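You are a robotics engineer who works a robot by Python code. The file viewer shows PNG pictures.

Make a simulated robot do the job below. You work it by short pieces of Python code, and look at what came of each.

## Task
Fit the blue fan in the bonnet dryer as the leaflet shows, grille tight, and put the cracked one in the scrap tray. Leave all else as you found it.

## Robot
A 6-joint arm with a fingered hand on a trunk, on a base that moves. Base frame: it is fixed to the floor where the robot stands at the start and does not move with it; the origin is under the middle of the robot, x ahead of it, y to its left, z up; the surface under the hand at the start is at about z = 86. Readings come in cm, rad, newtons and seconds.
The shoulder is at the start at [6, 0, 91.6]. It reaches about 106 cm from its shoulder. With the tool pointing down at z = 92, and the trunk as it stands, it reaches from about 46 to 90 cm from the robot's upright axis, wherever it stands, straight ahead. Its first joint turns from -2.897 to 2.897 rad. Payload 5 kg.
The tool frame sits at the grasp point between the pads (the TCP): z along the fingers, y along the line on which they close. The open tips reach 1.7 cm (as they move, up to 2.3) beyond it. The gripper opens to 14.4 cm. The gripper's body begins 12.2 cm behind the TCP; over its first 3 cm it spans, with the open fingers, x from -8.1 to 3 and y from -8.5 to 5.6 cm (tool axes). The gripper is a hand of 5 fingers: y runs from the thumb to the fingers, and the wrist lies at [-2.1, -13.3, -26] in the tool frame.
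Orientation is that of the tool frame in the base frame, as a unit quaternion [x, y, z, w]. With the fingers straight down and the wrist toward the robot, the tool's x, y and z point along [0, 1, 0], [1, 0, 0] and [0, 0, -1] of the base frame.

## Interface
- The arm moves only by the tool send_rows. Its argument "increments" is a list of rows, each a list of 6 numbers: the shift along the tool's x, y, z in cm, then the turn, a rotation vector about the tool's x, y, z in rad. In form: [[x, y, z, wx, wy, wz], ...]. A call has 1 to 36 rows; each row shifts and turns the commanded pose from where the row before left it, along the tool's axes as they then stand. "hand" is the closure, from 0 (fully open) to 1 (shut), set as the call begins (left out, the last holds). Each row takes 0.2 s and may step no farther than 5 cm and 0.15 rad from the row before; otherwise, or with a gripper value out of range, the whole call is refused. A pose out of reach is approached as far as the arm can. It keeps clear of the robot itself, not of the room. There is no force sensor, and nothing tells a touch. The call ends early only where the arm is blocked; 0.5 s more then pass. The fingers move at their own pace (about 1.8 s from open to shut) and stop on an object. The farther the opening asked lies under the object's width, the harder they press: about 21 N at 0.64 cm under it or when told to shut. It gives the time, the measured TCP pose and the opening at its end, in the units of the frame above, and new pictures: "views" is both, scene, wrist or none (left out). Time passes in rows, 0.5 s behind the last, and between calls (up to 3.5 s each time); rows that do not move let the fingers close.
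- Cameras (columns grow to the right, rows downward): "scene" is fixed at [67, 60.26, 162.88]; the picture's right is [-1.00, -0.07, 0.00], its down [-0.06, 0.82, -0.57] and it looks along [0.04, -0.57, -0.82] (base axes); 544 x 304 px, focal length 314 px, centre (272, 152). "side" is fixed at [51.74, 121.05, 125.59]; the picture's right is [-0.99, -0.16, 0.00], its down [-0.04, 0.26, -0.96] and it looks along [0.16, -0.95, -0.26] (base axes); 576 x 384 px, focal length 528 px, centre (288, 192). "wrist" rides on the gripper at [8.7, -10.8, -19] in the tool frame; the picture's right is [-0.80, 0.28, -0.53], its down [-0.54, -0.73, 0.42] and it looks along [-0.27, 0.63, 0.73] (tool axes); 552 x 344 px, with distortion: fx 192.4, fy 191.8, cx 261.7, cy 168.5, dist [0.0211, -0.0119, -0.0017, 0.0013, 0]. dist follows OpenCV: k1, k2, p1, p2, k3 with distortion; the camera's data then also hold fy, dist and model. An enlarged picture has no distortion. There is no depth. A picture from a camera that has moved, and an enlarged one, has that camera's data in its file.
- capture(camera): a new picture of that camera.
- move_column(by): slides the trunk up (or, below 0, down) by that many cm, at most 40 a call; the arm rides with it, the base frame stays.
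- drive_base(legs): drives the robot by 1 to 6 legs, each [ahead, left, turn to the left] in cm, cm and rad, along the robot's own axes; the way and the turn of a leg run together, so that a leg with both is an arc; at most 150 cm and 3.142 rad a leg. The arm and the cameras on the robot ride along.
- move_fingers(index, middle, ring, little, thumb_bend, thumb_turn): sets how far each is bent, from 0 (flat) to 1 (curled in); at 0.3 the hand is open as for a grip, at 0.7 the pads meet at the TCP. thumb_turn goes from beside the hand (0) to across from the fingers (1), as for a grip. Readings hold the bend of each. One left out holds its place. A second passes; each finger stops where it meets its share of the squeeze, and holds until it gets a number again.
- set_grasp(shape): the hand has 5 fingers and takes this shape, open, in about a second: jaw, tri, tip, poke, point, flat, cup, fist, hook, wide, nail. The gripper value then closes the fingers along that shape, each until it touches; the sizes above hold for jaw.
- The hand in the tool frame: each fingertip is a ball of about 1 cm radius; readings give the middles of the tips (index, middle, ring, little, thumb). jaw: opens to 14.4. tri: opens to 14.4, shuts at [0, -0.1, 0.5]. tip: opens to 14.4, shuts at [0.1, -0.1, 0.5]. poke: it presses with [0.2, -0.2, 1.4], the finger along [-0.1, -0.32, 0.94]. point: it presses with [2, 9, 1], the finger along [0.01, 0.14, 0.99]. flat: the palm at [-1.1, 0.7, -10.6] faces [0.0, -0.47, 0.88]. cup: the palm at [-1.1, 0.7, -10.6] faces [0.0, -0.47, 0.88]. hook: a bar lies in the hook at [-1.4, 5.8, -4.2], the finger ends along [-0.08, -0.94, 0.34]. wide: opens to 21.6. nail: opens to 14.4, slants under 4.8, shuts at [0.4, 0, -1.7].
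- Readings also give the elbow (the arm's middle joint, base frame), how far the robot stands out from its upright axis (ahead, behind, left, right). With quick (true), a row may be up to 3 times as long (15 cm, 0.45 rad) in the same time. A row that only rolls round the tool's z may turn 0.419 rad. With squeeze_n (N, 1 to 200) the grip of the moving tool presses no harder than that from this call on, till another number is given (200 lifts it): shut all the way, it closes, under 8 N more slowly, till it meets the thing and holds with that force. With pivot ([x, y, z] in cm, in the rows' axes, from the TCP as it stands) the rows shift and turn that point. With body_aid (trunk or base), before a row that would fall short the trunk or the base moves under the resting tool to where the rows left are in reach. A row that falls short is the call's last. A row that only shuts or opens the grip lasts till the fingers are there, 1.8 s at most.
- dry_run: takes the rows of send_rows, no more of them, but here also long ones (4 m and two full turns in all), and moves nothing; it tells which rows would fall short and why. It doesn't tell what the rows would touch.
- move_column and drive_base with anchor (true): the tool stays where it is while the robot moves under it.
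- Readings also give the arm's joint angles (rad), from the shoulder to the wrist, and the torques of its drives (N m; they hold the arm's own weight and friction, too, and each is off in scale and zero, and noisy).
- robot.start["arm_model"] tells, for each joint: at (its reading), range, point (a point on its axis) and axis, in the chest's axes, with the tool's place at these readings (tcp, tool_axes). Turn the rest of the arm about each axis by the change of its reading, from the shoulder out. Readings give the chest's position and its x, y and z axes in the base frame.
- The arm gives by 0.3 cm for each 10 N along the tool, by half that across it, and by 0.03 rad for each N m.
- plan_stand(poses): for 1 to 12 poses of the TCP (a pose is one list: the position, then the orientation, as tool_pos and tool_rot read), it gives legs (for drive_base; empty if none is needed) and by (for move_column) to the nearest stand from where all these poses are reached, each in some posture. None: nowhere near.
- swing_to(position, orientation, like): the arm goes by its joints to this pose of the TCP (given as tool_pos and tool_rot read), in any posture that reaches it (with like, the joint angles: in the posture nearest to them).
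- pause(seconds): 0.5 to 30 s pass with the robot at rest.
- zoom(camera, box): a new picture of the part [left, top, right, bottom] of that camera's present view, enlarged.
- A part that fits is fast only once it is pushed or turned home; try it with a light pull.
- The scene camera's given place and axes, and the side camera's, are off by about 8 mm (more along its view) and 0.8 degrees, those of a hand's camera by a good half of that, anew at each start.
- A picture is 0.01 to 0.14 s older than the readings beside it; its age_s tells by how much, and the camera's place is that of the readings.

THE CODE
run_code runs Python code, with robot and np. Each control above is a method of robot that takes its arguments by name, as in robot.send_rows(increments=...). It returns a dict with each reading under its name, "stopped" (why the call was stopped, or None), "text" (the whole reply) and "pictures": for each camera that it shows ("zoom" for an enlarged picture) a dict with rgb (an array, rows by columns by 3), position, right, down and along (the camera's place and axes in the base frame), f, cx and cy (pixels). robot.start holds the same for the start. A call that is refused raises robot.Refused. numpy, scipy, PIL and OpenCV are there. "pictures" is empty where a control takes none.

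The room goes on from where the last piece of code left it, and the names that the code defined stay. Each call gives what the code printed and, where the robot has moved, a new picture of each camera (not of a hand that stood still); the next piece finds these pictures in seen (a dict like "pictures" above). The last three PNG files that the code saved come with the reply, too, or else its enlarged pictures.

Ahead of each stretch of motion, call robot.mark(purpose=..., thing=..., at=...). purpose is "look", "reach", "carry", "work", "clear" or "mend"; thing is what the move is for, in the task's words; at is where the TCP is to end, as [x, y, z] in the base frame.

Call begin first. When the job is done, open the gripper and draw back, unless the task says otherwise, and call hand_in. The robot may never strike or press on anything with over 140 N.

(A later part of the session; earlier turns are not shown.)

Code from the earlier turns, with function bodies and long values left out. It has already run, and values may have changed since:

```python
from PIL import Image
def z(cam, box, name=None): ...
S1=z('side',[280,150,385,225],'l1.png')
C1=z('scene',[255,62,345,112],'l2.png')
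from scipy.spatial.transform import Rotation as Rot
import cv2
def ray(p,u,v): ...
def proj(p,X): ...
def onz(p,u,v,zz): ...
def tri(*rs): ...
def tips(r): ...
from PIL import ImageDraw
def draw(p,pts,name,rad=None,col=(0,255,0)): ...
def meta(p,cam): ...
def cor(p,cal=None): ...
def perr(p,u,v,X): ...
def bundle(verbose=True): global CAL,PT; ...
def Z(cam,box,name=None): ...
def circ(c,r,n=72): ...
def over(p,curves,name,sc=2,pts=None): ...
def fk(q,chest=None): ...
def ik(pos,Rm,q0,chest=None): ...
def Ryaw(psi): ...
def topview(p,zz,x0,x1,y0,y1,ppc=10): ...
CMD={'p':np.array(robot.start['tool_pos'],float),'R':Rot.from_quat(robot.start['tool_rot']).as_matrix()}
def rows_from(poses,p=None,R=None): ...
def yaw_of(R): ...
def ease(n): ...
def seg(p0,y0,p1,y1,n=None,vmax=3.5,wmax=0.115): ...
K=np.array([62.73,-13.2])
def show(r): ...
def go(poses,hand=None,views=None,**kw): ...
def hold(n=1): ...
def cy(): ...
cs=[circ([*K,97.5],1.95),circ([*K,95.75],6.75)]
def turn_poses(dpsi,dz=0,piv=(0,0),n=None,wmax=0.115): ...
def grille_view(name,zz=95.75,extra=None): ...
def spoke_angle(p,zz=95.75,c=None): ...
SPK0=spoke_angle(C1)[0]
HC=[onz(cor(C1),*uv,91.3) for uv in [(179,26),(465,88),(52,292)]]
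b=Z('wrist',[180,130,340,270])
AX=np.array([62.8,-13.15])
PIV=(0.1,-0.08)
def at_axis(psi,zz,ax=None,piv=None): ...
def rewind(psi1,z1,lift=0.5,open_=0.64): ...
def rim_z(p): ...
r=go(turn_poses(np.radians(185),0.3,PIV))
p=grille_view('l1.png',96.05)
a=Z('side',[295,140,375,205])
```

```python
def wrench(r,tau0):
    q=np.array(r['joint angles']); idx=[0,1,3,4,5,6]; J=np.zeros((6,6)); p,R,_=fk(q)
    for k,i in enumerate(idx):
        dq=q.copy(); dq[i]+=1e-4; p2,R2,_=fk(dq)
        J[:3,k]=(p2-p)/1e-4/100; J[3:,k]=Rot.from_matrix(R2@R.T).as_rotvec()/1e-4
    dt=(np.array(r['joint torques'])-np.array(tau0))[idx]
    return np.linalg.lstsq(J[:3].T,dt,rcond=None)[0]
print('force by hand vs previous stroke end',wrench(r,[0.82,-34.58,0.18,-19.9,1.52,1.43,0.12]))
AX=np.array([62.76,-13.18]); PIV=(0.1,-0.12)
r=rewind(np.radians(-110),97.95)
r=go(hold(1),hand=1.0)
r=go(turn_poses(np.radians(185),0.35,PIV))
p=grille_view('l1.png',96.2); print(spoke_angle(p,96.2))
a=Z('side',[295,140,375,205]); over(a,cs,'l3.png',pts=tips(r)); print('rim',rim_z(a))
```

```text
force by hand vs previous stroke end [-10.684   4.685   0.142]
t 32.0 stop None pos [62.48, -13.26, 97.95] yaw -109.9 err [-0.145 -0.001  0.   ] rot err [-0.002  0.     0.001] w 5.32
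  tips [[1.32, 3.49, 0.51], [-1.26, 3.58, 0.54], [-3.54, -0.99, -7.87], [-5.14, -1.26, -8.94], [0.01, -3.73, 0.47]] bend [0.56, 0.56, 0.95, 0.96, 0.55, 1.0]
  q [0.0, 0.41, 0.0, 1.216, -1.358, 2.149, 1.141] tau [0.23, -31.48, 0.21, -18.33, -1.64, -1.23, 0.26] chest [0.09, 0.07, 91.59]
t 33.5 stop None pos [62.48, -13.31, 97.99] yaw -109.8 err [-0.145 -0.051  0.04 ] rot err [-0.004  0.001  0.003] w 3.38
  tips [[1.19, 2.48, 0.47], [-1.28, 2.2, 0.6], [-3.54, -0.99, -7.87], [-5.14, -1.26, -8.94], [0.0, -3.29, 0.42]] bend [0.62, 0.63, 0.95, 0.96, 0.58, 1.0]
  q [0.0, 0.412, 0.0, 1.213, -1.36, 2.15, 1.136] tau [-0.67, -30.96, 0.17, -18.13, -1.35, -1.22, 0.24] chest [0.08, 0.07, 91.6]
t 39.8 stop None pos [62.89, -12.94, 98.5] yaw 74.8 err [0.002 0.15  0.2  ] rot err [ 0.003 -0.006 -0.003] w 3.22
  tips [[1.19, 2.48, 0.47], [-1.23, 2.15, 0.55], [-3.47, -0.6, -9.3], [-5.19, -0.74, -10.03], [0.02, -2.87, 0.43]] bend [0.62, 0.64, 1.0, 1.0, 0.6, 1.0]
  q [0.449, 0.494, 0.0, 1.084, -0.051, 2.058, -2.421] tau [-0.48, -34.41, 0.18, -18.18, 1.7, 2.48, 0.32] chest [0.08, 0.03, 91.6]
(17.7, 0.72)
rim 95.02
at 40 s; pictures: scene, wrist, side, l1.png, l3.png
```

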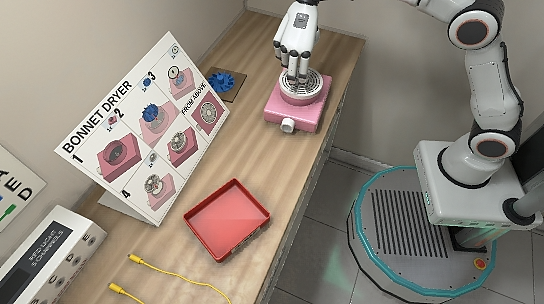

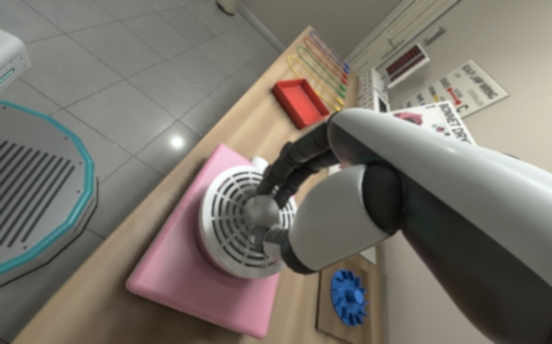

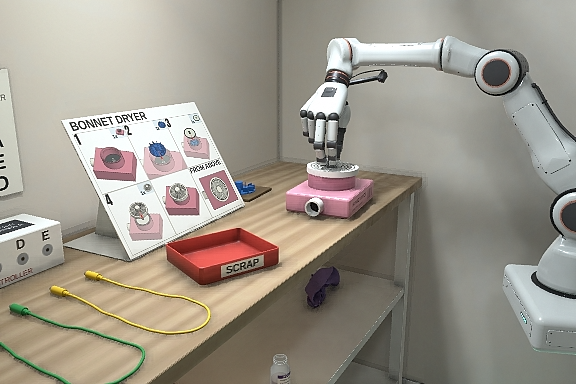

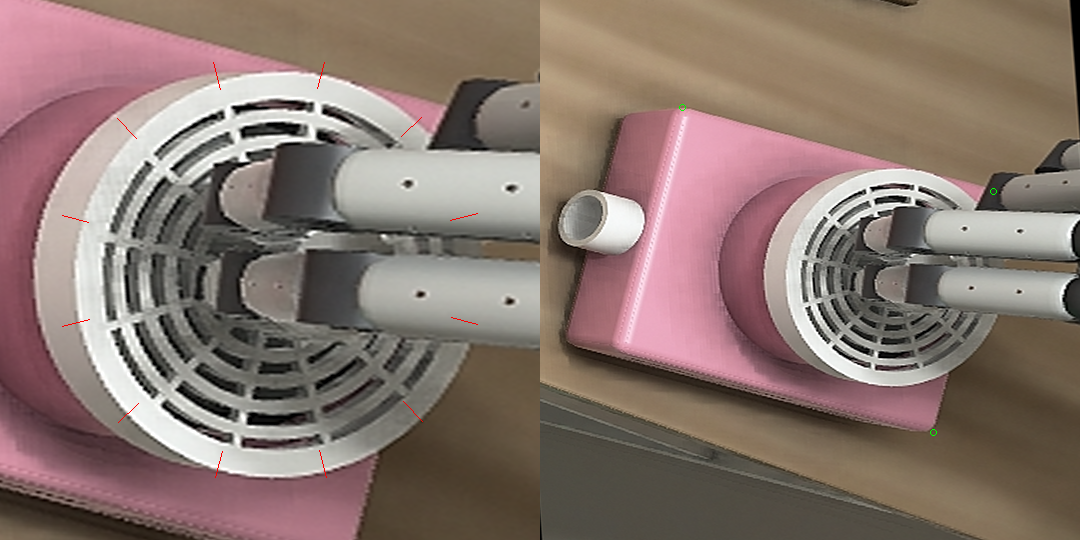

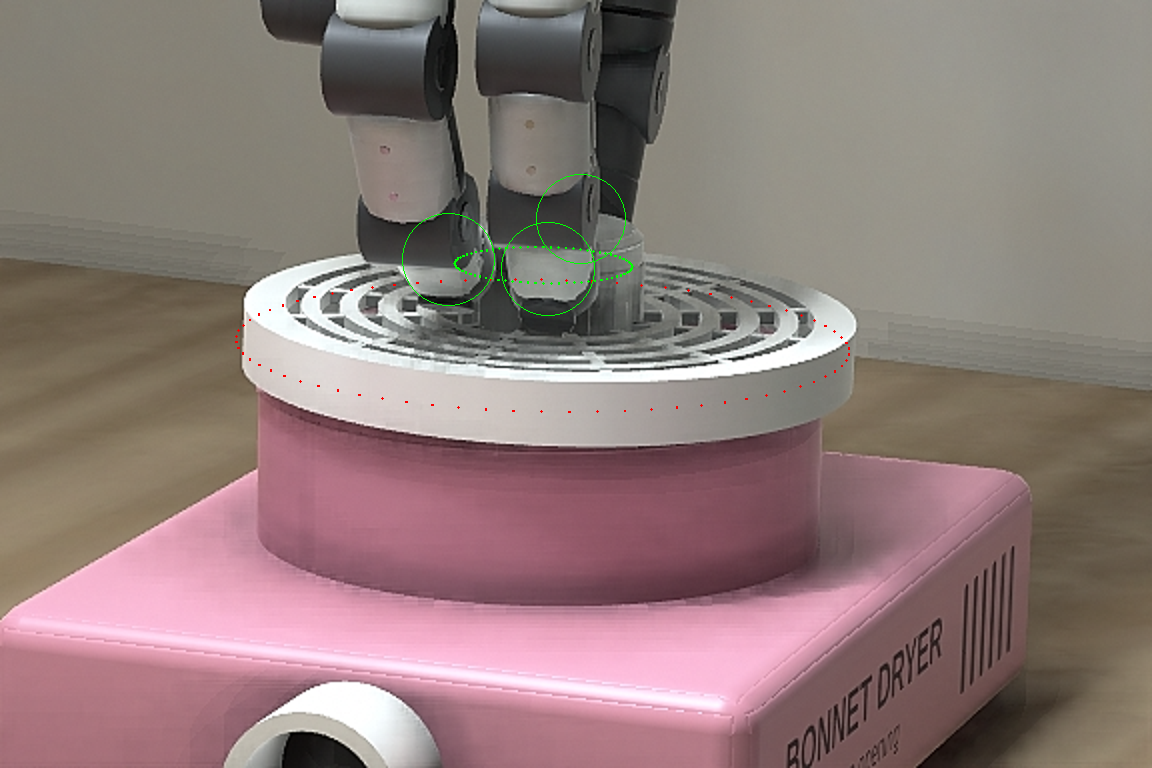

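```python
robot.mark(purpose='carry',thing='grille',at=[66,-37,89.3])
p0=CMD['p'].copy()
r=go([(p0+[0,0,dz],CMD['R']) for dz in (0.3,0.8,1.6,2.8,4.0,5.0)])
a=Z('side',[285,125,385,215]); over(a,cs,'l1.png',pts=tips(r))
b=Z('scene',[250,55,350,140],'l2.png')
```

```text
t 41.5 stop None pos [62.87, -13.03, 103.3] yaw 74.8 err [-0.018  0.06   0.   ] rot err [ 0.002 -0.    -0.003] w 3.27
  tips [[1.18, 2.39, 0.5], [-1.23, 2.15, 0.55], [-3.47, -0.6, -9.3], [-5.19, -0.74, -10.03], [0.02, -3.02, 0.41]] bend [0.62, 0.64, 1.0, 1.0, 0.59, 1.0]
  q [0.449, 0.524, 0.0, 0.918, -0.141, 2.231, -2.436] tau [-0.43, -34.49, 0.31, -18.01, 1.76, 2.5, 0.28] chest [0.1, 0.03, 91.59]
at 42 s; pictures: scene, wrist, side, l1.png, l2.png
```

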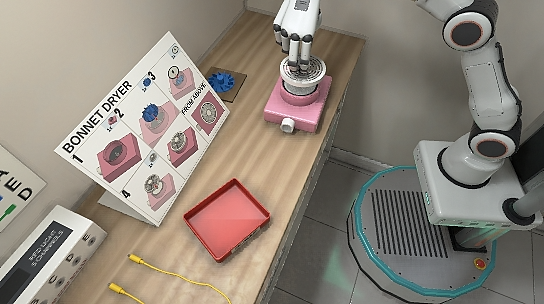

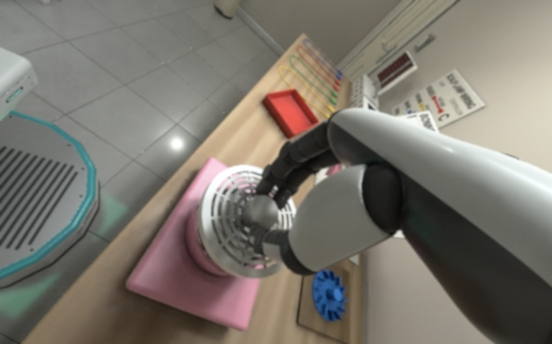

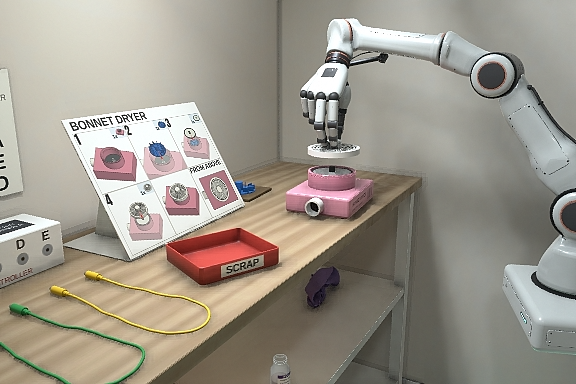

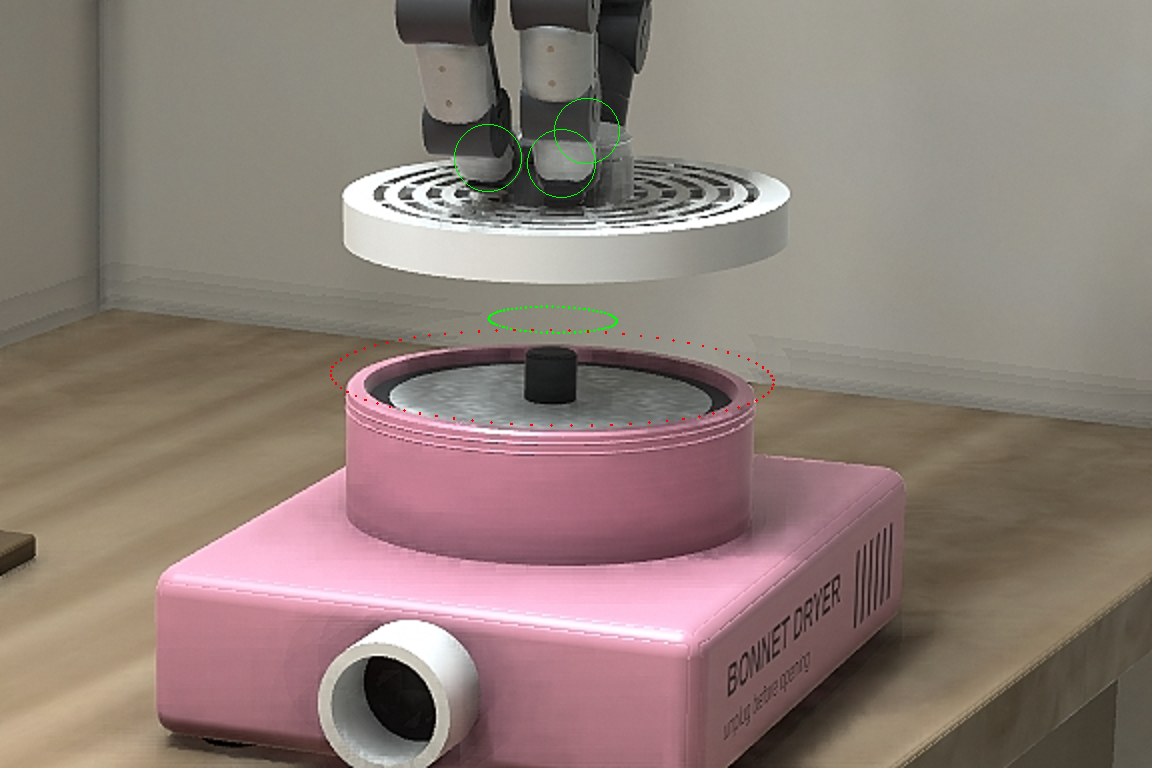

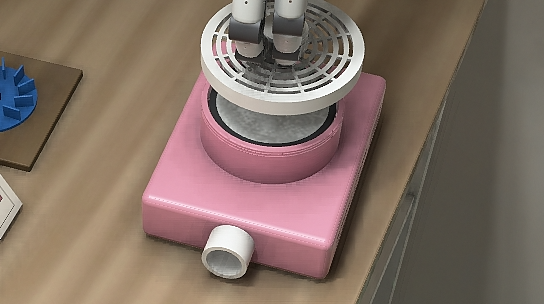

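```python
from scipy.interpolate import PchipInterpolator
def path(wps,vmax=3.6,wmax=0.115,end_slow=True,n=None):
    # wps: [x,y,z,yaw_deg], smooth curve from the commanded pose
    W=np.array([[*CMD['p'],np.degrees(cy())]]+[list(w) for w in wps],float)
    cost=lambda D: np.maximum(np.linalg.norm(D[:,:3],axis=1)/vmax,np.abs(np.radians(D[:,3]))/wmax)
    t=np.r_[0,np.cumsum(cost(np.diff(W,axis=0)))]
    f=PchipInterpolator(t,W); D=f(np.linspace(0,t[-1],600)); s=np.r_[0,np.cumsum(cost(np.diff(D,axis=0)))]
    n=n or int(np.ceil(s[-1]*1.05))+1
    out=[]
    for e in ease(n):
        w=[np.interp(e*s[-1],s,D[:,k]) for k in range(4)]
        out.append((np.array(w[:3]),Ryaw(np.radians(w[3]))))
    return out
def down(ps,zs):
    p,R=ps[-1]; return ps+[(np.array([p[0],p[1],zz]),R) for zz in zs]
GP=np.array([66,-37.5])
ps=down(path([[64.5,-26,103.3,45],[65.8,-36,99.5,15],[*GP,92,10]]),[90.6,89.8,89.45])
print(len(ps),robot.dry_run(increments=rows_from(ps))['text'][:200])
r=go(ps)
a=Z('scene',[265,30,355,90],'l1.png'); b=Z('wrist',[150,120,350,300],'l2.png')
c=Z('scene',[262,62,342,112],'l3.png')
```

```text
16 every row is in reach
fingertips at the last pose, as now bent (base frame): [[68.1, -35.8, 89.0], [68.2, -38.4, 89.0], [66.0, -41.0, 98.8], [66.2, -42.7, 99.5], [63.0, -38.0, 89.1]]
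t 45.9 stop None pos [65.95, -37.47, 89.65] yaw 9.8 err [-0.05  0.03  0.2 ] rot err [ 0.004  0.005 -0.003] w 3.12
  tips [[1.22, 2.38, 0.57], [-1.23, 2.15, 0.55], [-3.47, -0.6, -9.3], [-5.19, -0.74, -10.03], [0.02, -3.02, 0.41]] bend [0.62, 0.64, 1.0, 1.0, 0.59, 1.0]
  q [0.726, 0.557, 0.0, 1.201, 0.248, 1.211, -1.447] tau [-0.21, -39.04, 0.31, -21.49, 1.44, -0.18, 0.29] chest [0.07, -0.03, 91.56]
at 46 s; pictures: scene, wrist, side, l1.png, l2.png, l3.png
```

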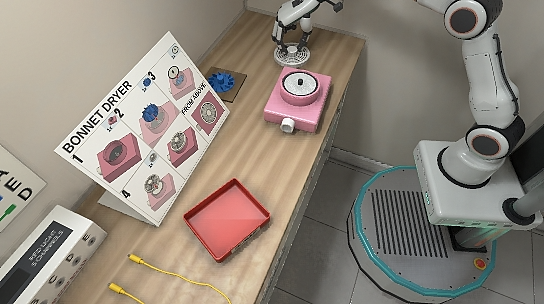

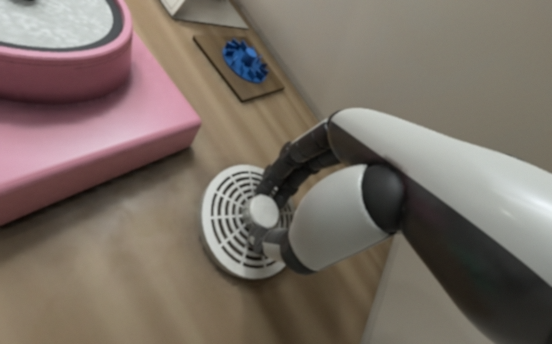

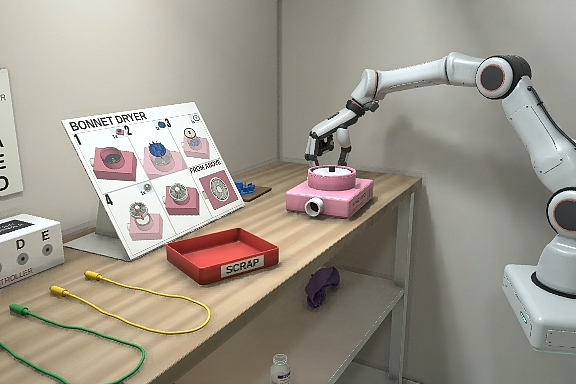

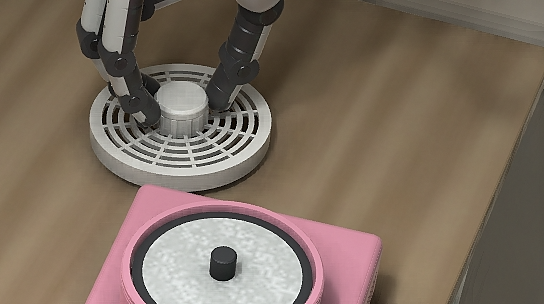

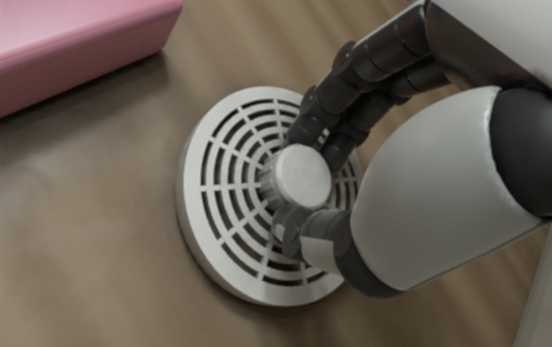

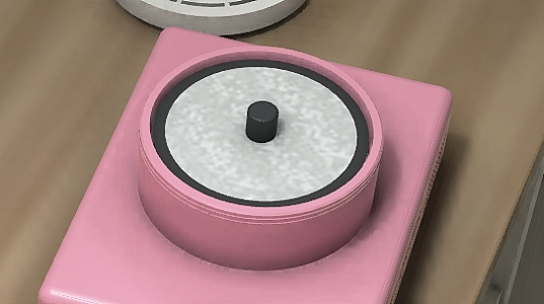

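```python
Cf=c; Sf=Z('side',[295,145,375,205])
cs2=[circ([*K,95.3],6.2),circ([*K,95.3],5.6),circ([*K,95.95],0.8),circ([*K,94.5],0.8),circ([*K,94.5],4.95)]
over(Cf,cs2,'l1.png'); over(Sf,cs2,'l2.png')
over(a,[circ([66,-37.3,86.1],6.75),circ([66,-37.3,87.45],6.75),circ([66,-37.3,89.2],1.95)],'l3.png')
```

```text
at 46 s; pictures: l1.png, l2.png, l3.png
```

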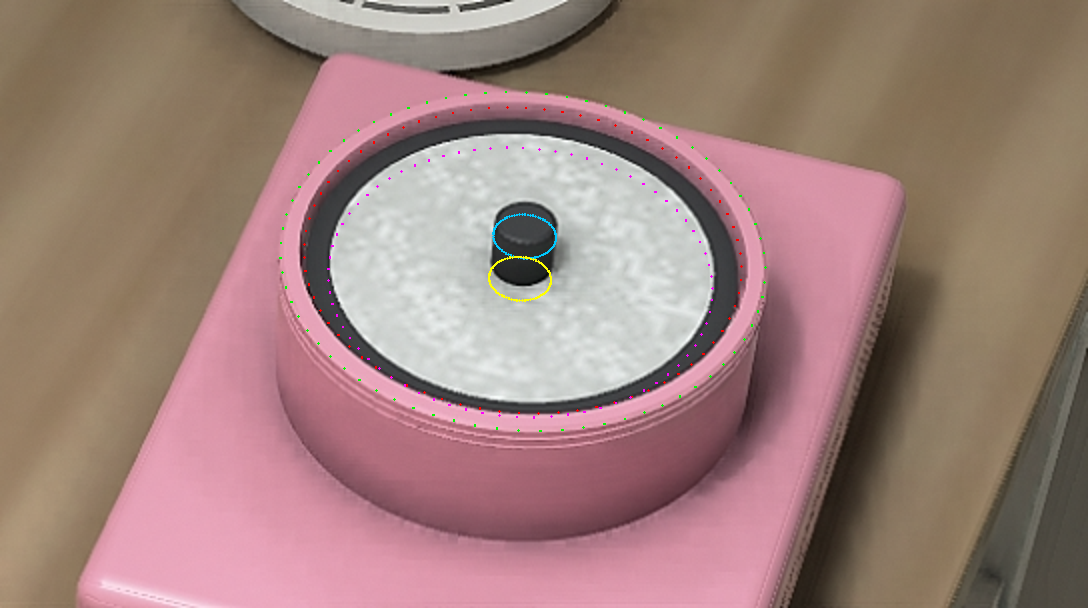

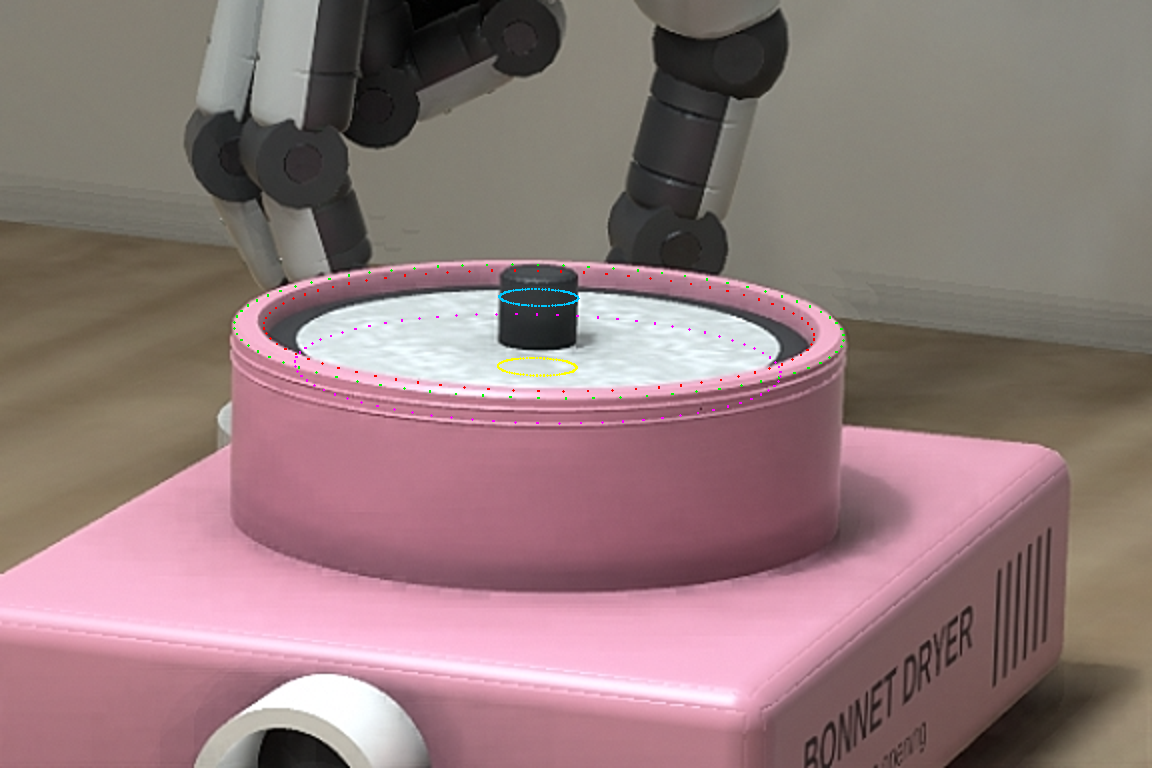

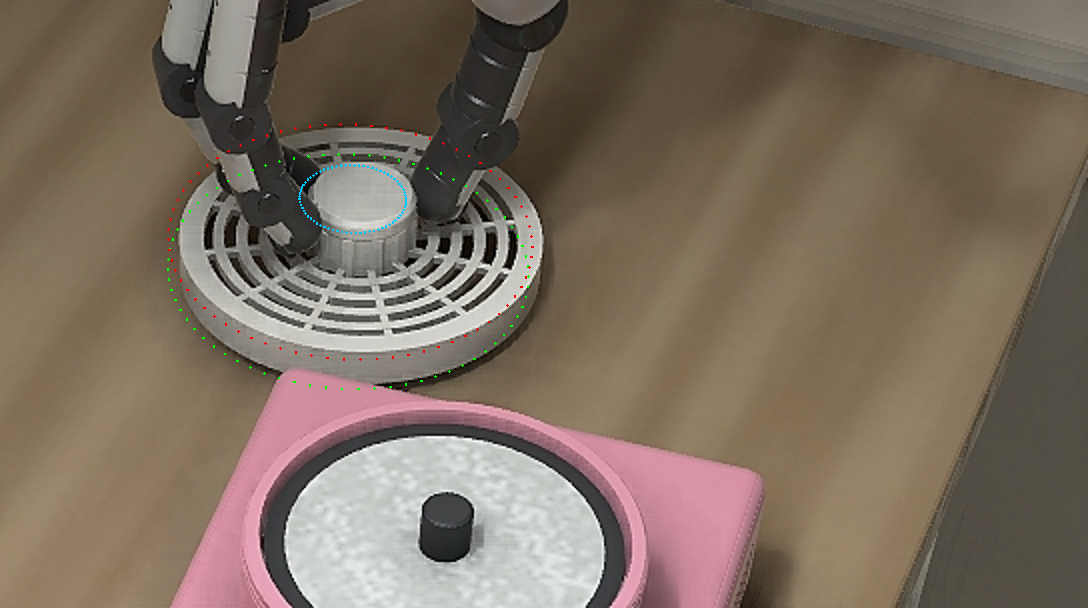

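```python
r=go([(CMD['p']+[0,0,-0.2],CMD['R'])])
robot.mark(purpose='clear',thing='grille',at=[66,-37.5,95])
r=go(hold(1),hand=0.64)
GZ=CMD['p'][2]
robot.mark(purpose='reach',thing='filter disc',at=[62.73,-13.2,96.7])
ps=path([[66,-37.3,94,10],[65.3,-32,100,9],[63.2,-17,101,5],[62.73,-13.15,99.3,5]])
r=go(ps)
a=Z('side',[295,140,375,205]); b=Z('scene',[255,35,345,105]); c=Z('wrist',[180,130,340,270])
cs2=[circ([*K,95.35],6.2),circ([*K,95.35],5.65),circ([*K,96.45],0.8),circ([*K,95.02],0.8),circ([*K,95.02],4.95)]
T=tips(r); print(T)
over(a,cs2,'l1.png',pts=T); over(b,cs2+[circ([65.7,-37.4,87.4],6.75),circ([65.7,-37.4,89.15],1.95)],'l2.png',pts=T); over(c,cs2,'l3.png',pts=T)
```

```text
t 46.4 stop None pos [65.88, -37.35, 89.32] yaw 9.8 err [-0.12  0.15  0.07] rot err [ 0.004  0.005 -0.003] w 3.13
  tips [[1.22, 2.38, 0.57], [-1.23, 2.15, 0.55], [-3.47, -0.6, -9.3], [-5.19, -0.74, -10.03], [0.02, -3.02, 0.41]] bend [0.62, 0.64, 1.0, 1.0, 0.59, 1.0]
  q [0.726, 0.555, 0.0, 1.21, 0.251, 1.204, -1.447] tau [-0.25, -38.66, 0.28, -20.63, 1.54, -0.35, 0.31] chest [0.07, -0.02, 91.56]
t 47.9 stop None pos [65.89, -37.35, 89.36] yaw 9.8 err [-0.11  0.15  0.11] rot err [ 0.004  0.005 -0.003] w 5.19
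  tips [[1.19, 3.52, 0.63], [-1.2, 3.63, 0.51], [-3.53, -0.88, -8.11], [-5.16, -1.02, -8.96], [-0.03, -3.68, 0.34]] bend [0.56, 0.56, 0.96, 0.97, 0.55, 1.0]
  q [0.726, 0.555, 0.0, 1.208, 0.251, 1.204, -1.447] tau [0.03, -37.9, 0.23, -20.55, 1.47, -0.35, 0.29] chest [0.06, -0.02, 91.57]
t 51.4 stop None pos [62.68, -13.18, 99.17] yaw 5.1 err [-0.05 -0.03 -0.13] rot err [-0.003  0.003  0.002] w 5.19
  tips [[1.19, 3.52, 0.63], [-1.2, 3.63, 0.51], [-3.55, -0.97, -7.79], [-5.21, -1.27, -8.79], [-0.03, -3.68, 0.34]] bend [0.56, 0.56, 0.95, 0.96, 0.55, 1.0]
  q [0.361, 0.042, 0.0, 1.66, 0.068, 1.026, -0.869] tau [-0.08, -25.76, 0.17, -21.18, 0.95, -1.98, 0.27] chest [0.1, -0.1, 91.52]
[[ 66.078 -11.683  98.526]
 [ 66.401 -14.054  98.653]
 [ 62.051 -16.779 106.972]
 [ 61.902 -18.456 107.978]
 [ 59.016 -13.538  98.841]]
at 51 s; pictures: scene, wrist, side, l1.png, l2.png, l3.png
```

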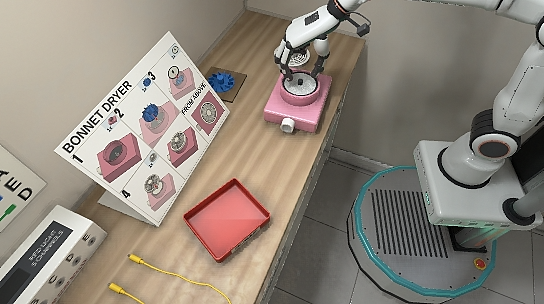

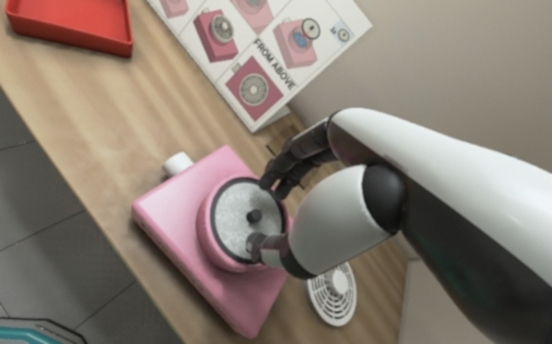

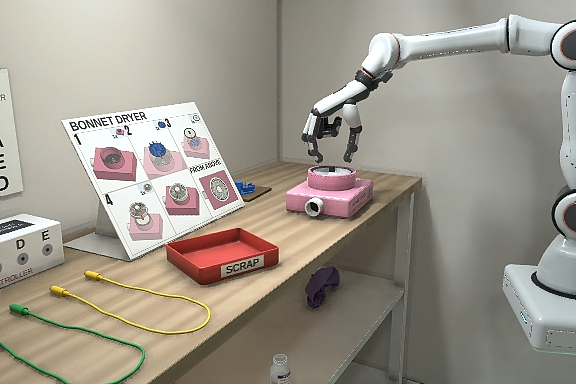

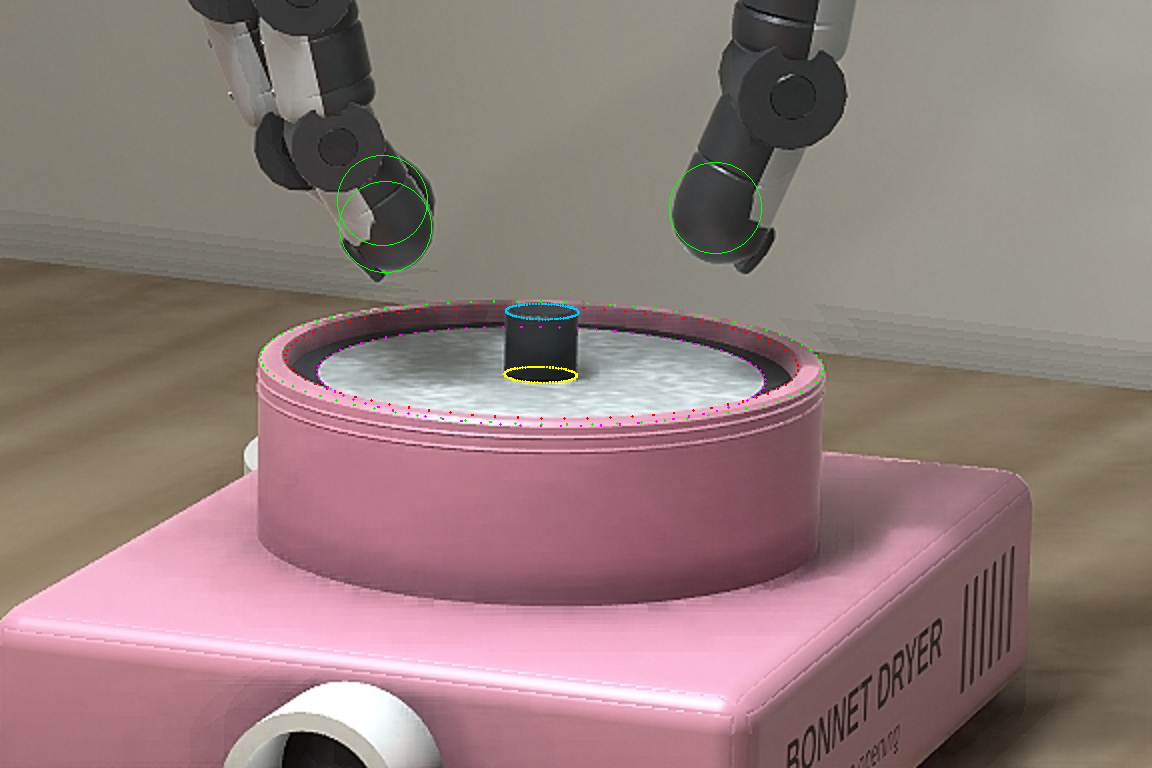

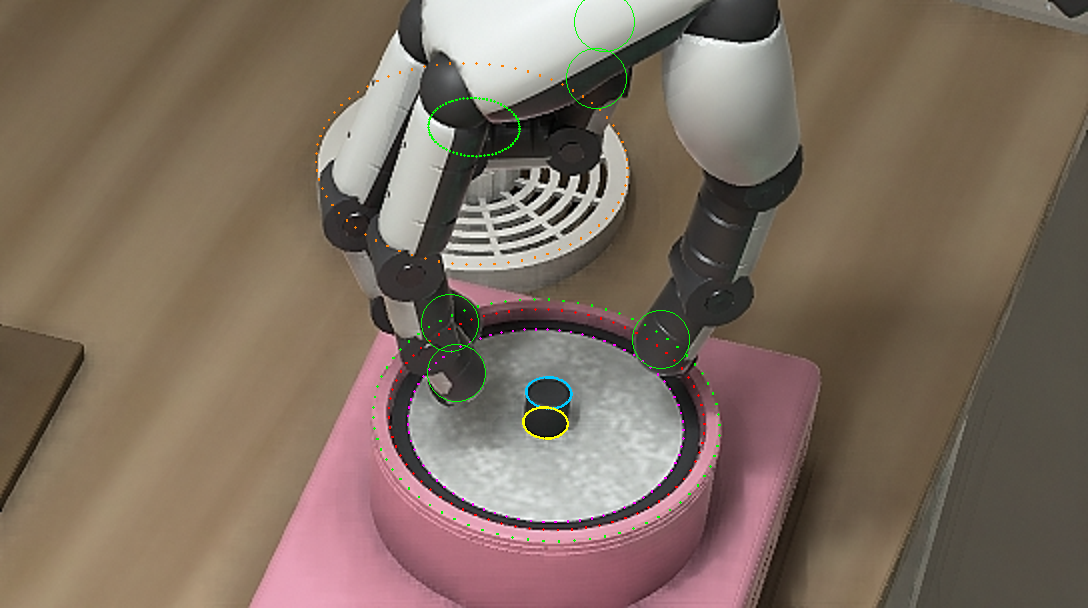

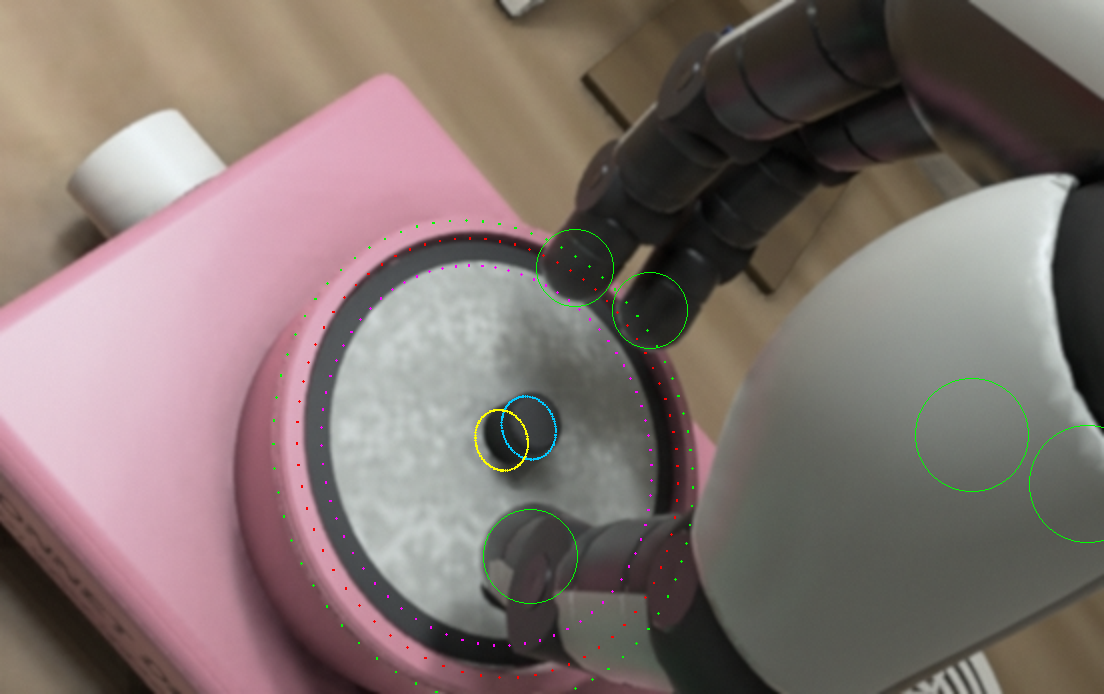

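```python
R5=CMD['R'].copy()
r=go([(np.array([62.68,-13.2,zz]),R5) for zz in (98.3,97.4,96.95,96.8)],hand=0.76)
r=go(hold(1),hand=1.0,squeeze_n=12)
a=Z('side',[295,140,375,205]); c=Z('wrist',[200,150,320,260])
T=tips(r); print(T)
over(a,cs2,'l1.png',pts=T); over(c,cs2,'l3.png',pts=T)
```

```text
t 52.7 stop None pos [62.63, -13.2, 96.73] yaw 5.1 err [-0.05  0.   -0.07] rot err [-0.003  0.003  0.002] w 3.52
  tips [[1.25, 2.44, 0.46], [-1.27, 2.6, 0.48], [-3.58, -1.02, -8.05], [-5.17, -1.14, -8.82], [0.06, -2.5, 0.29]] bend [0.62, 0.62, 0.96, 0.96, 0.6, 1.0]
  q [0.36, 0.045, 0.0, 1.714, 0.105, 0.96, -0.874] tau [0.01, -25.25, 0.22, -21.27, 0.87, -1.93, 0.23] chest [0.09, -0.1, 91.52]
t 53.4 stop None pos [62.61, -13.16, 96.89] yaw 5.1 err [-0.07  0.04  0.09] rot err [-0.003  0.003  0.002] w 2.11
  tips [[1.11, 1.97, 0.6], [-1.33, 1.92, 0.46], [-3.5, -1.06, -7.83], [-5.17, -1.14, -8.82], [0.05, -2.23, 0.41]] bend [0.64, 0.65, 0.95, 0.96, 0.64, 1.0]
  q [0.36, 0.045, 0.0, 1.712, 0.105, 0.962, -0.874] tau [-0.23, -23.85, 0.43, -21.06, 0.8, -1.85, 0.3] chest [0.09, -0.1, 91.52]
[[ 64.472 -11.881  96.281]
 [ 64.64  -14.315  96.428]
 [ 61.887 -16.717 104.733]
 [ 61.958 -18.385 105.727]
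 [ 60.383 -13.31   96.486]]
at 53 s; pictures: scene, wrist, side, l1.png, l3.png
```

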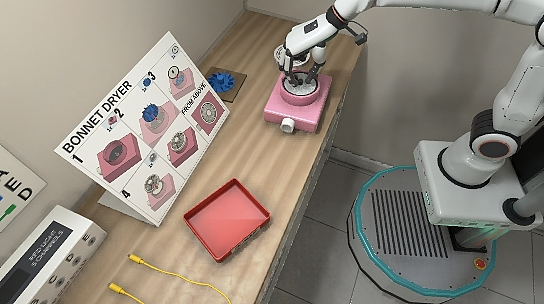

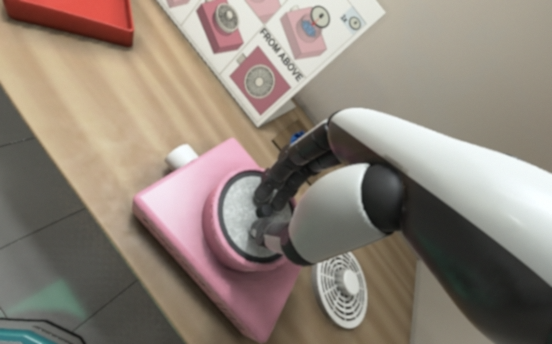

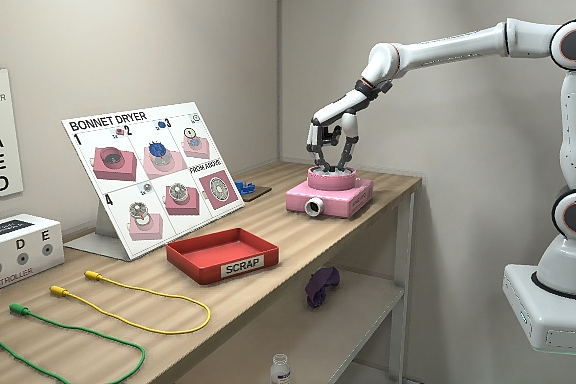

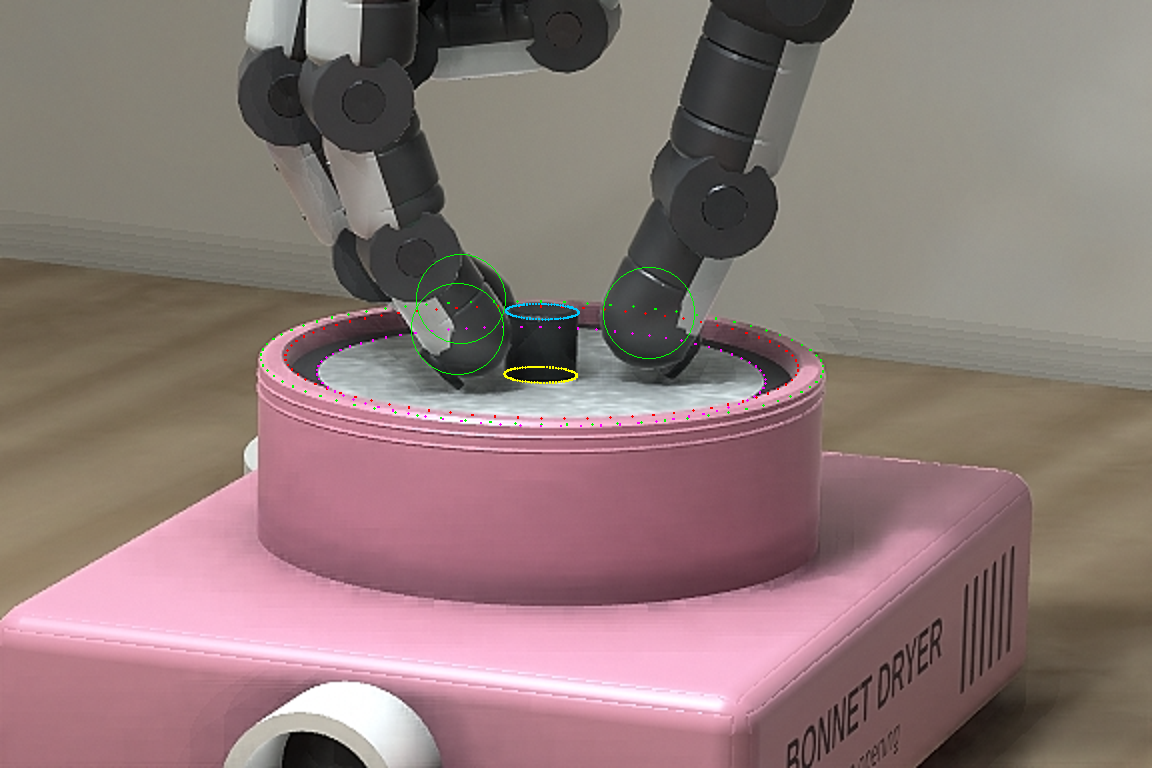

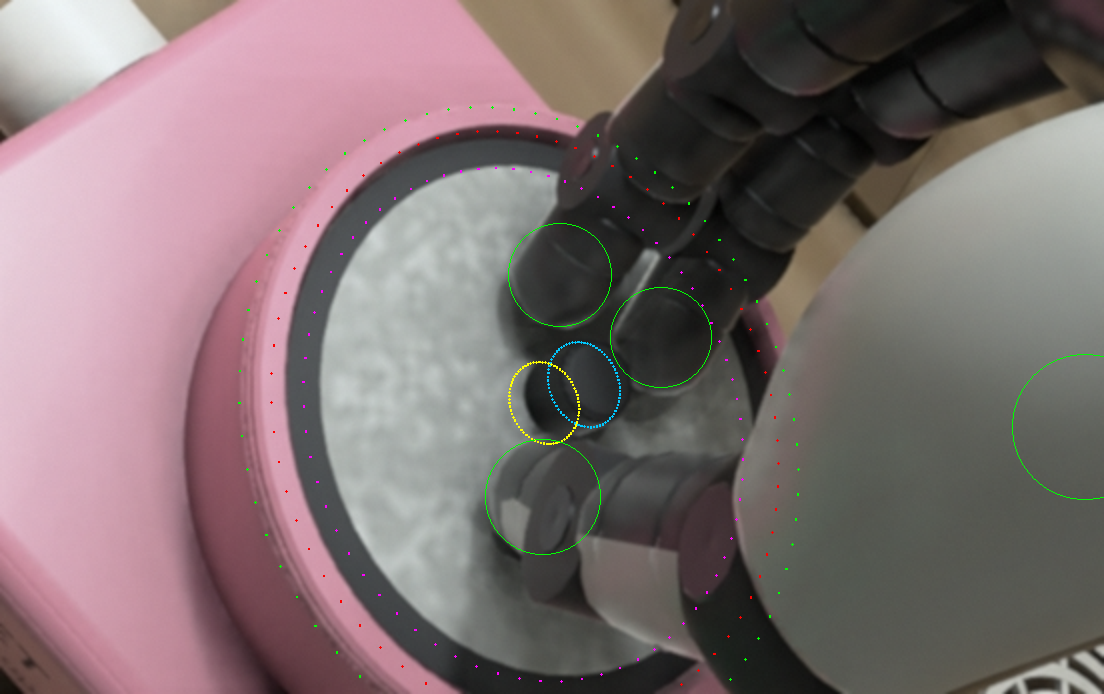

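```python
r=go([(CMD['p']+[0,0,0.1],CMD['R'])]*3,hand=1.0)
a=Z('side',[295,140,375,205]); c=Z('wrist',[200,150,320,260])
T=tips(r); print(T)
over(a,cs2,'l1.png',pts=T); over(c,cs2,'l3.png',pts=T)
```

```text
t 54.6 stop None pos [62.6, -13.17, 96.92] yaw 5.1 err [-0.08  0.03  0.02] rot err [-0.004  0.004  0.002] w 0.47
  tips [[1.2, 0.99, 0.68], [-1.22, 1.22, 0.63], [-3.52, -0.98, -8.46], [-5.13, -1.14, -9.41], [-0.02, -1.55, 0.43]] bend [0.69, 0.69, 0.98, 0.99, 0.68, 1.0]
  q [0.36, 0.044, 0.0, 1.712, 0.103, 0.962, -0.874] tau [-0.04, -25.78, 0.35, -21.14, 0.9, -2.01, 0.3] chest [0.09, -0.1, 91.51]
[[ 63.477 -11.89   96.231]
 [ 63.921 -14.279  96.29 ]
 [ 61.971 -16.726 105.398]
 [ 61.959 -18.339 106.356]
 [ 61.056 -13.33   96.497]]
at 55 s; pictures: scene, wrist, side, l1.png, l3.png
```

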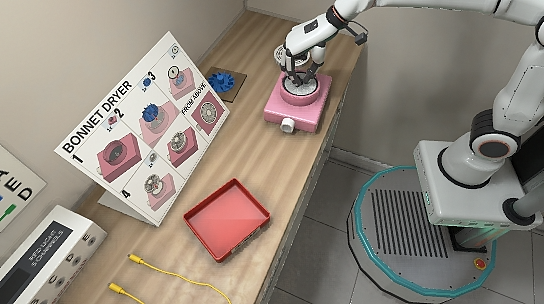

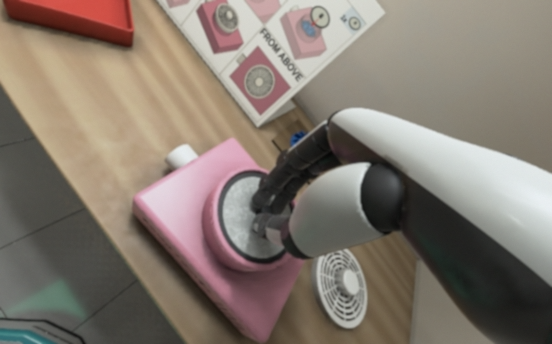

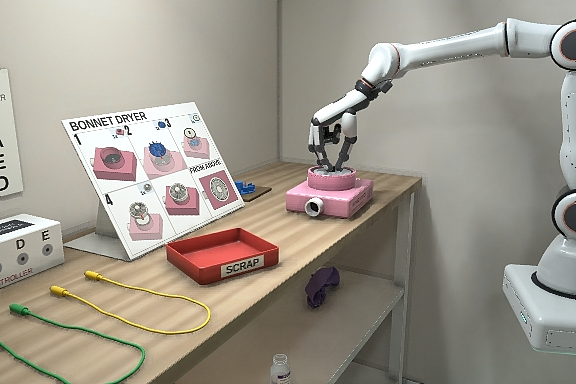

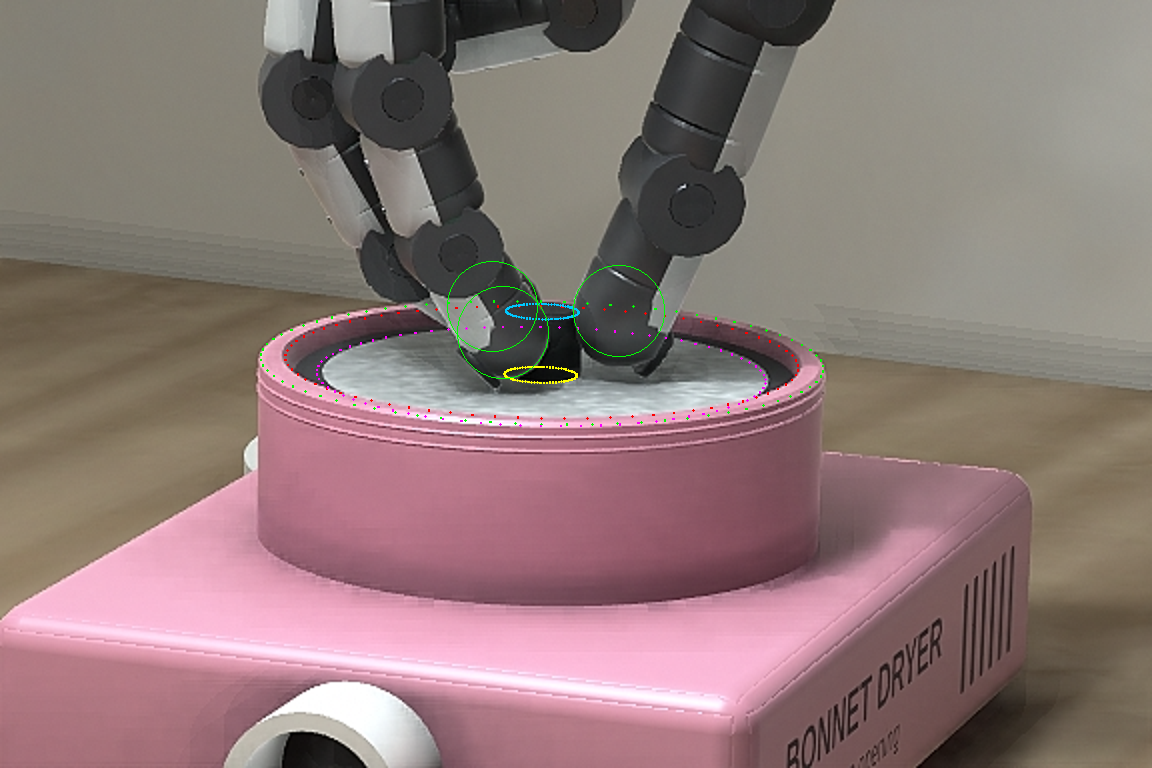

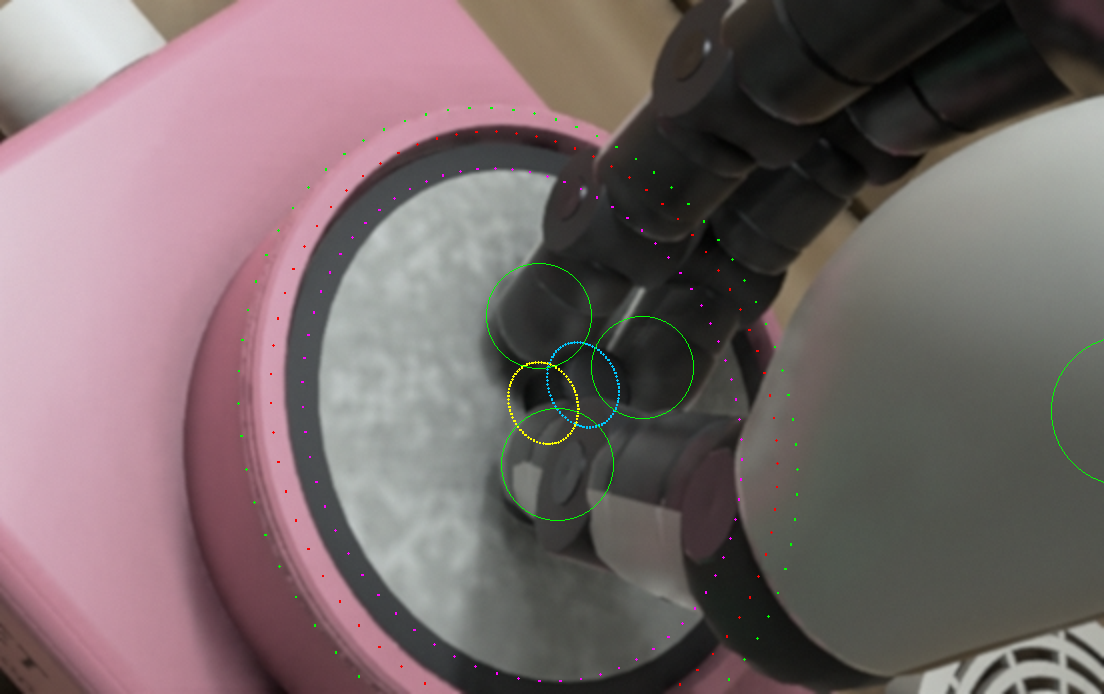

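```python
robot.mark(purpose='carry',thing='filter disc',at=[73,8,88.5])
FG=(CMD['p'].copy(),CMD['R'].copy())
p0=CMD['p'].copy()
r=go([(p0+[0,0,dz],CMD['R']) for dz in (0.3,0.8,1.6,2.6,3.6)])
a=Z('side',[295,135,375,200]); c=Z('wrist',[170,140,340,290],'l3.png')
T=tips(r)
over(a,[circ([62.65,-13.2,95.02+3.6],5.5),circ([62.65,-13.2,95.02+3.6-0.5],5.5)],'l1.png',pts=T)
b=Z('scene',[262,55,342,112],'l2.png')
```

```text
t 56.1 stop None pos [62.7, -13.2, 100.57] yaw 5.1 err [0.02 0.   0.07] rot err [-0.004  0.004  0.002] w 0.42
  tips [[1.2, 1.12, 0.61], [-1.22, 1.22, 0.63], [-3.61, -0.56, -9.33], [-5.15, -0.8, -10.03], [0.07, -1.49, 0.35]] bend [0.69, 0.69, 1.0, 1.0, 0.68, 1.0]
  q [0.361, 0.042, 0.0, 1.627, 0.047, 1.061, -0.866] tau [-0.26, -24.99, 0.3, -22.07, 0.87, -1.78, 0.26] chest [0.1, -0.1, 91.51]
at 56 s; pictures: scene, wrist, side, l3.png, l1.png, l2.png
```

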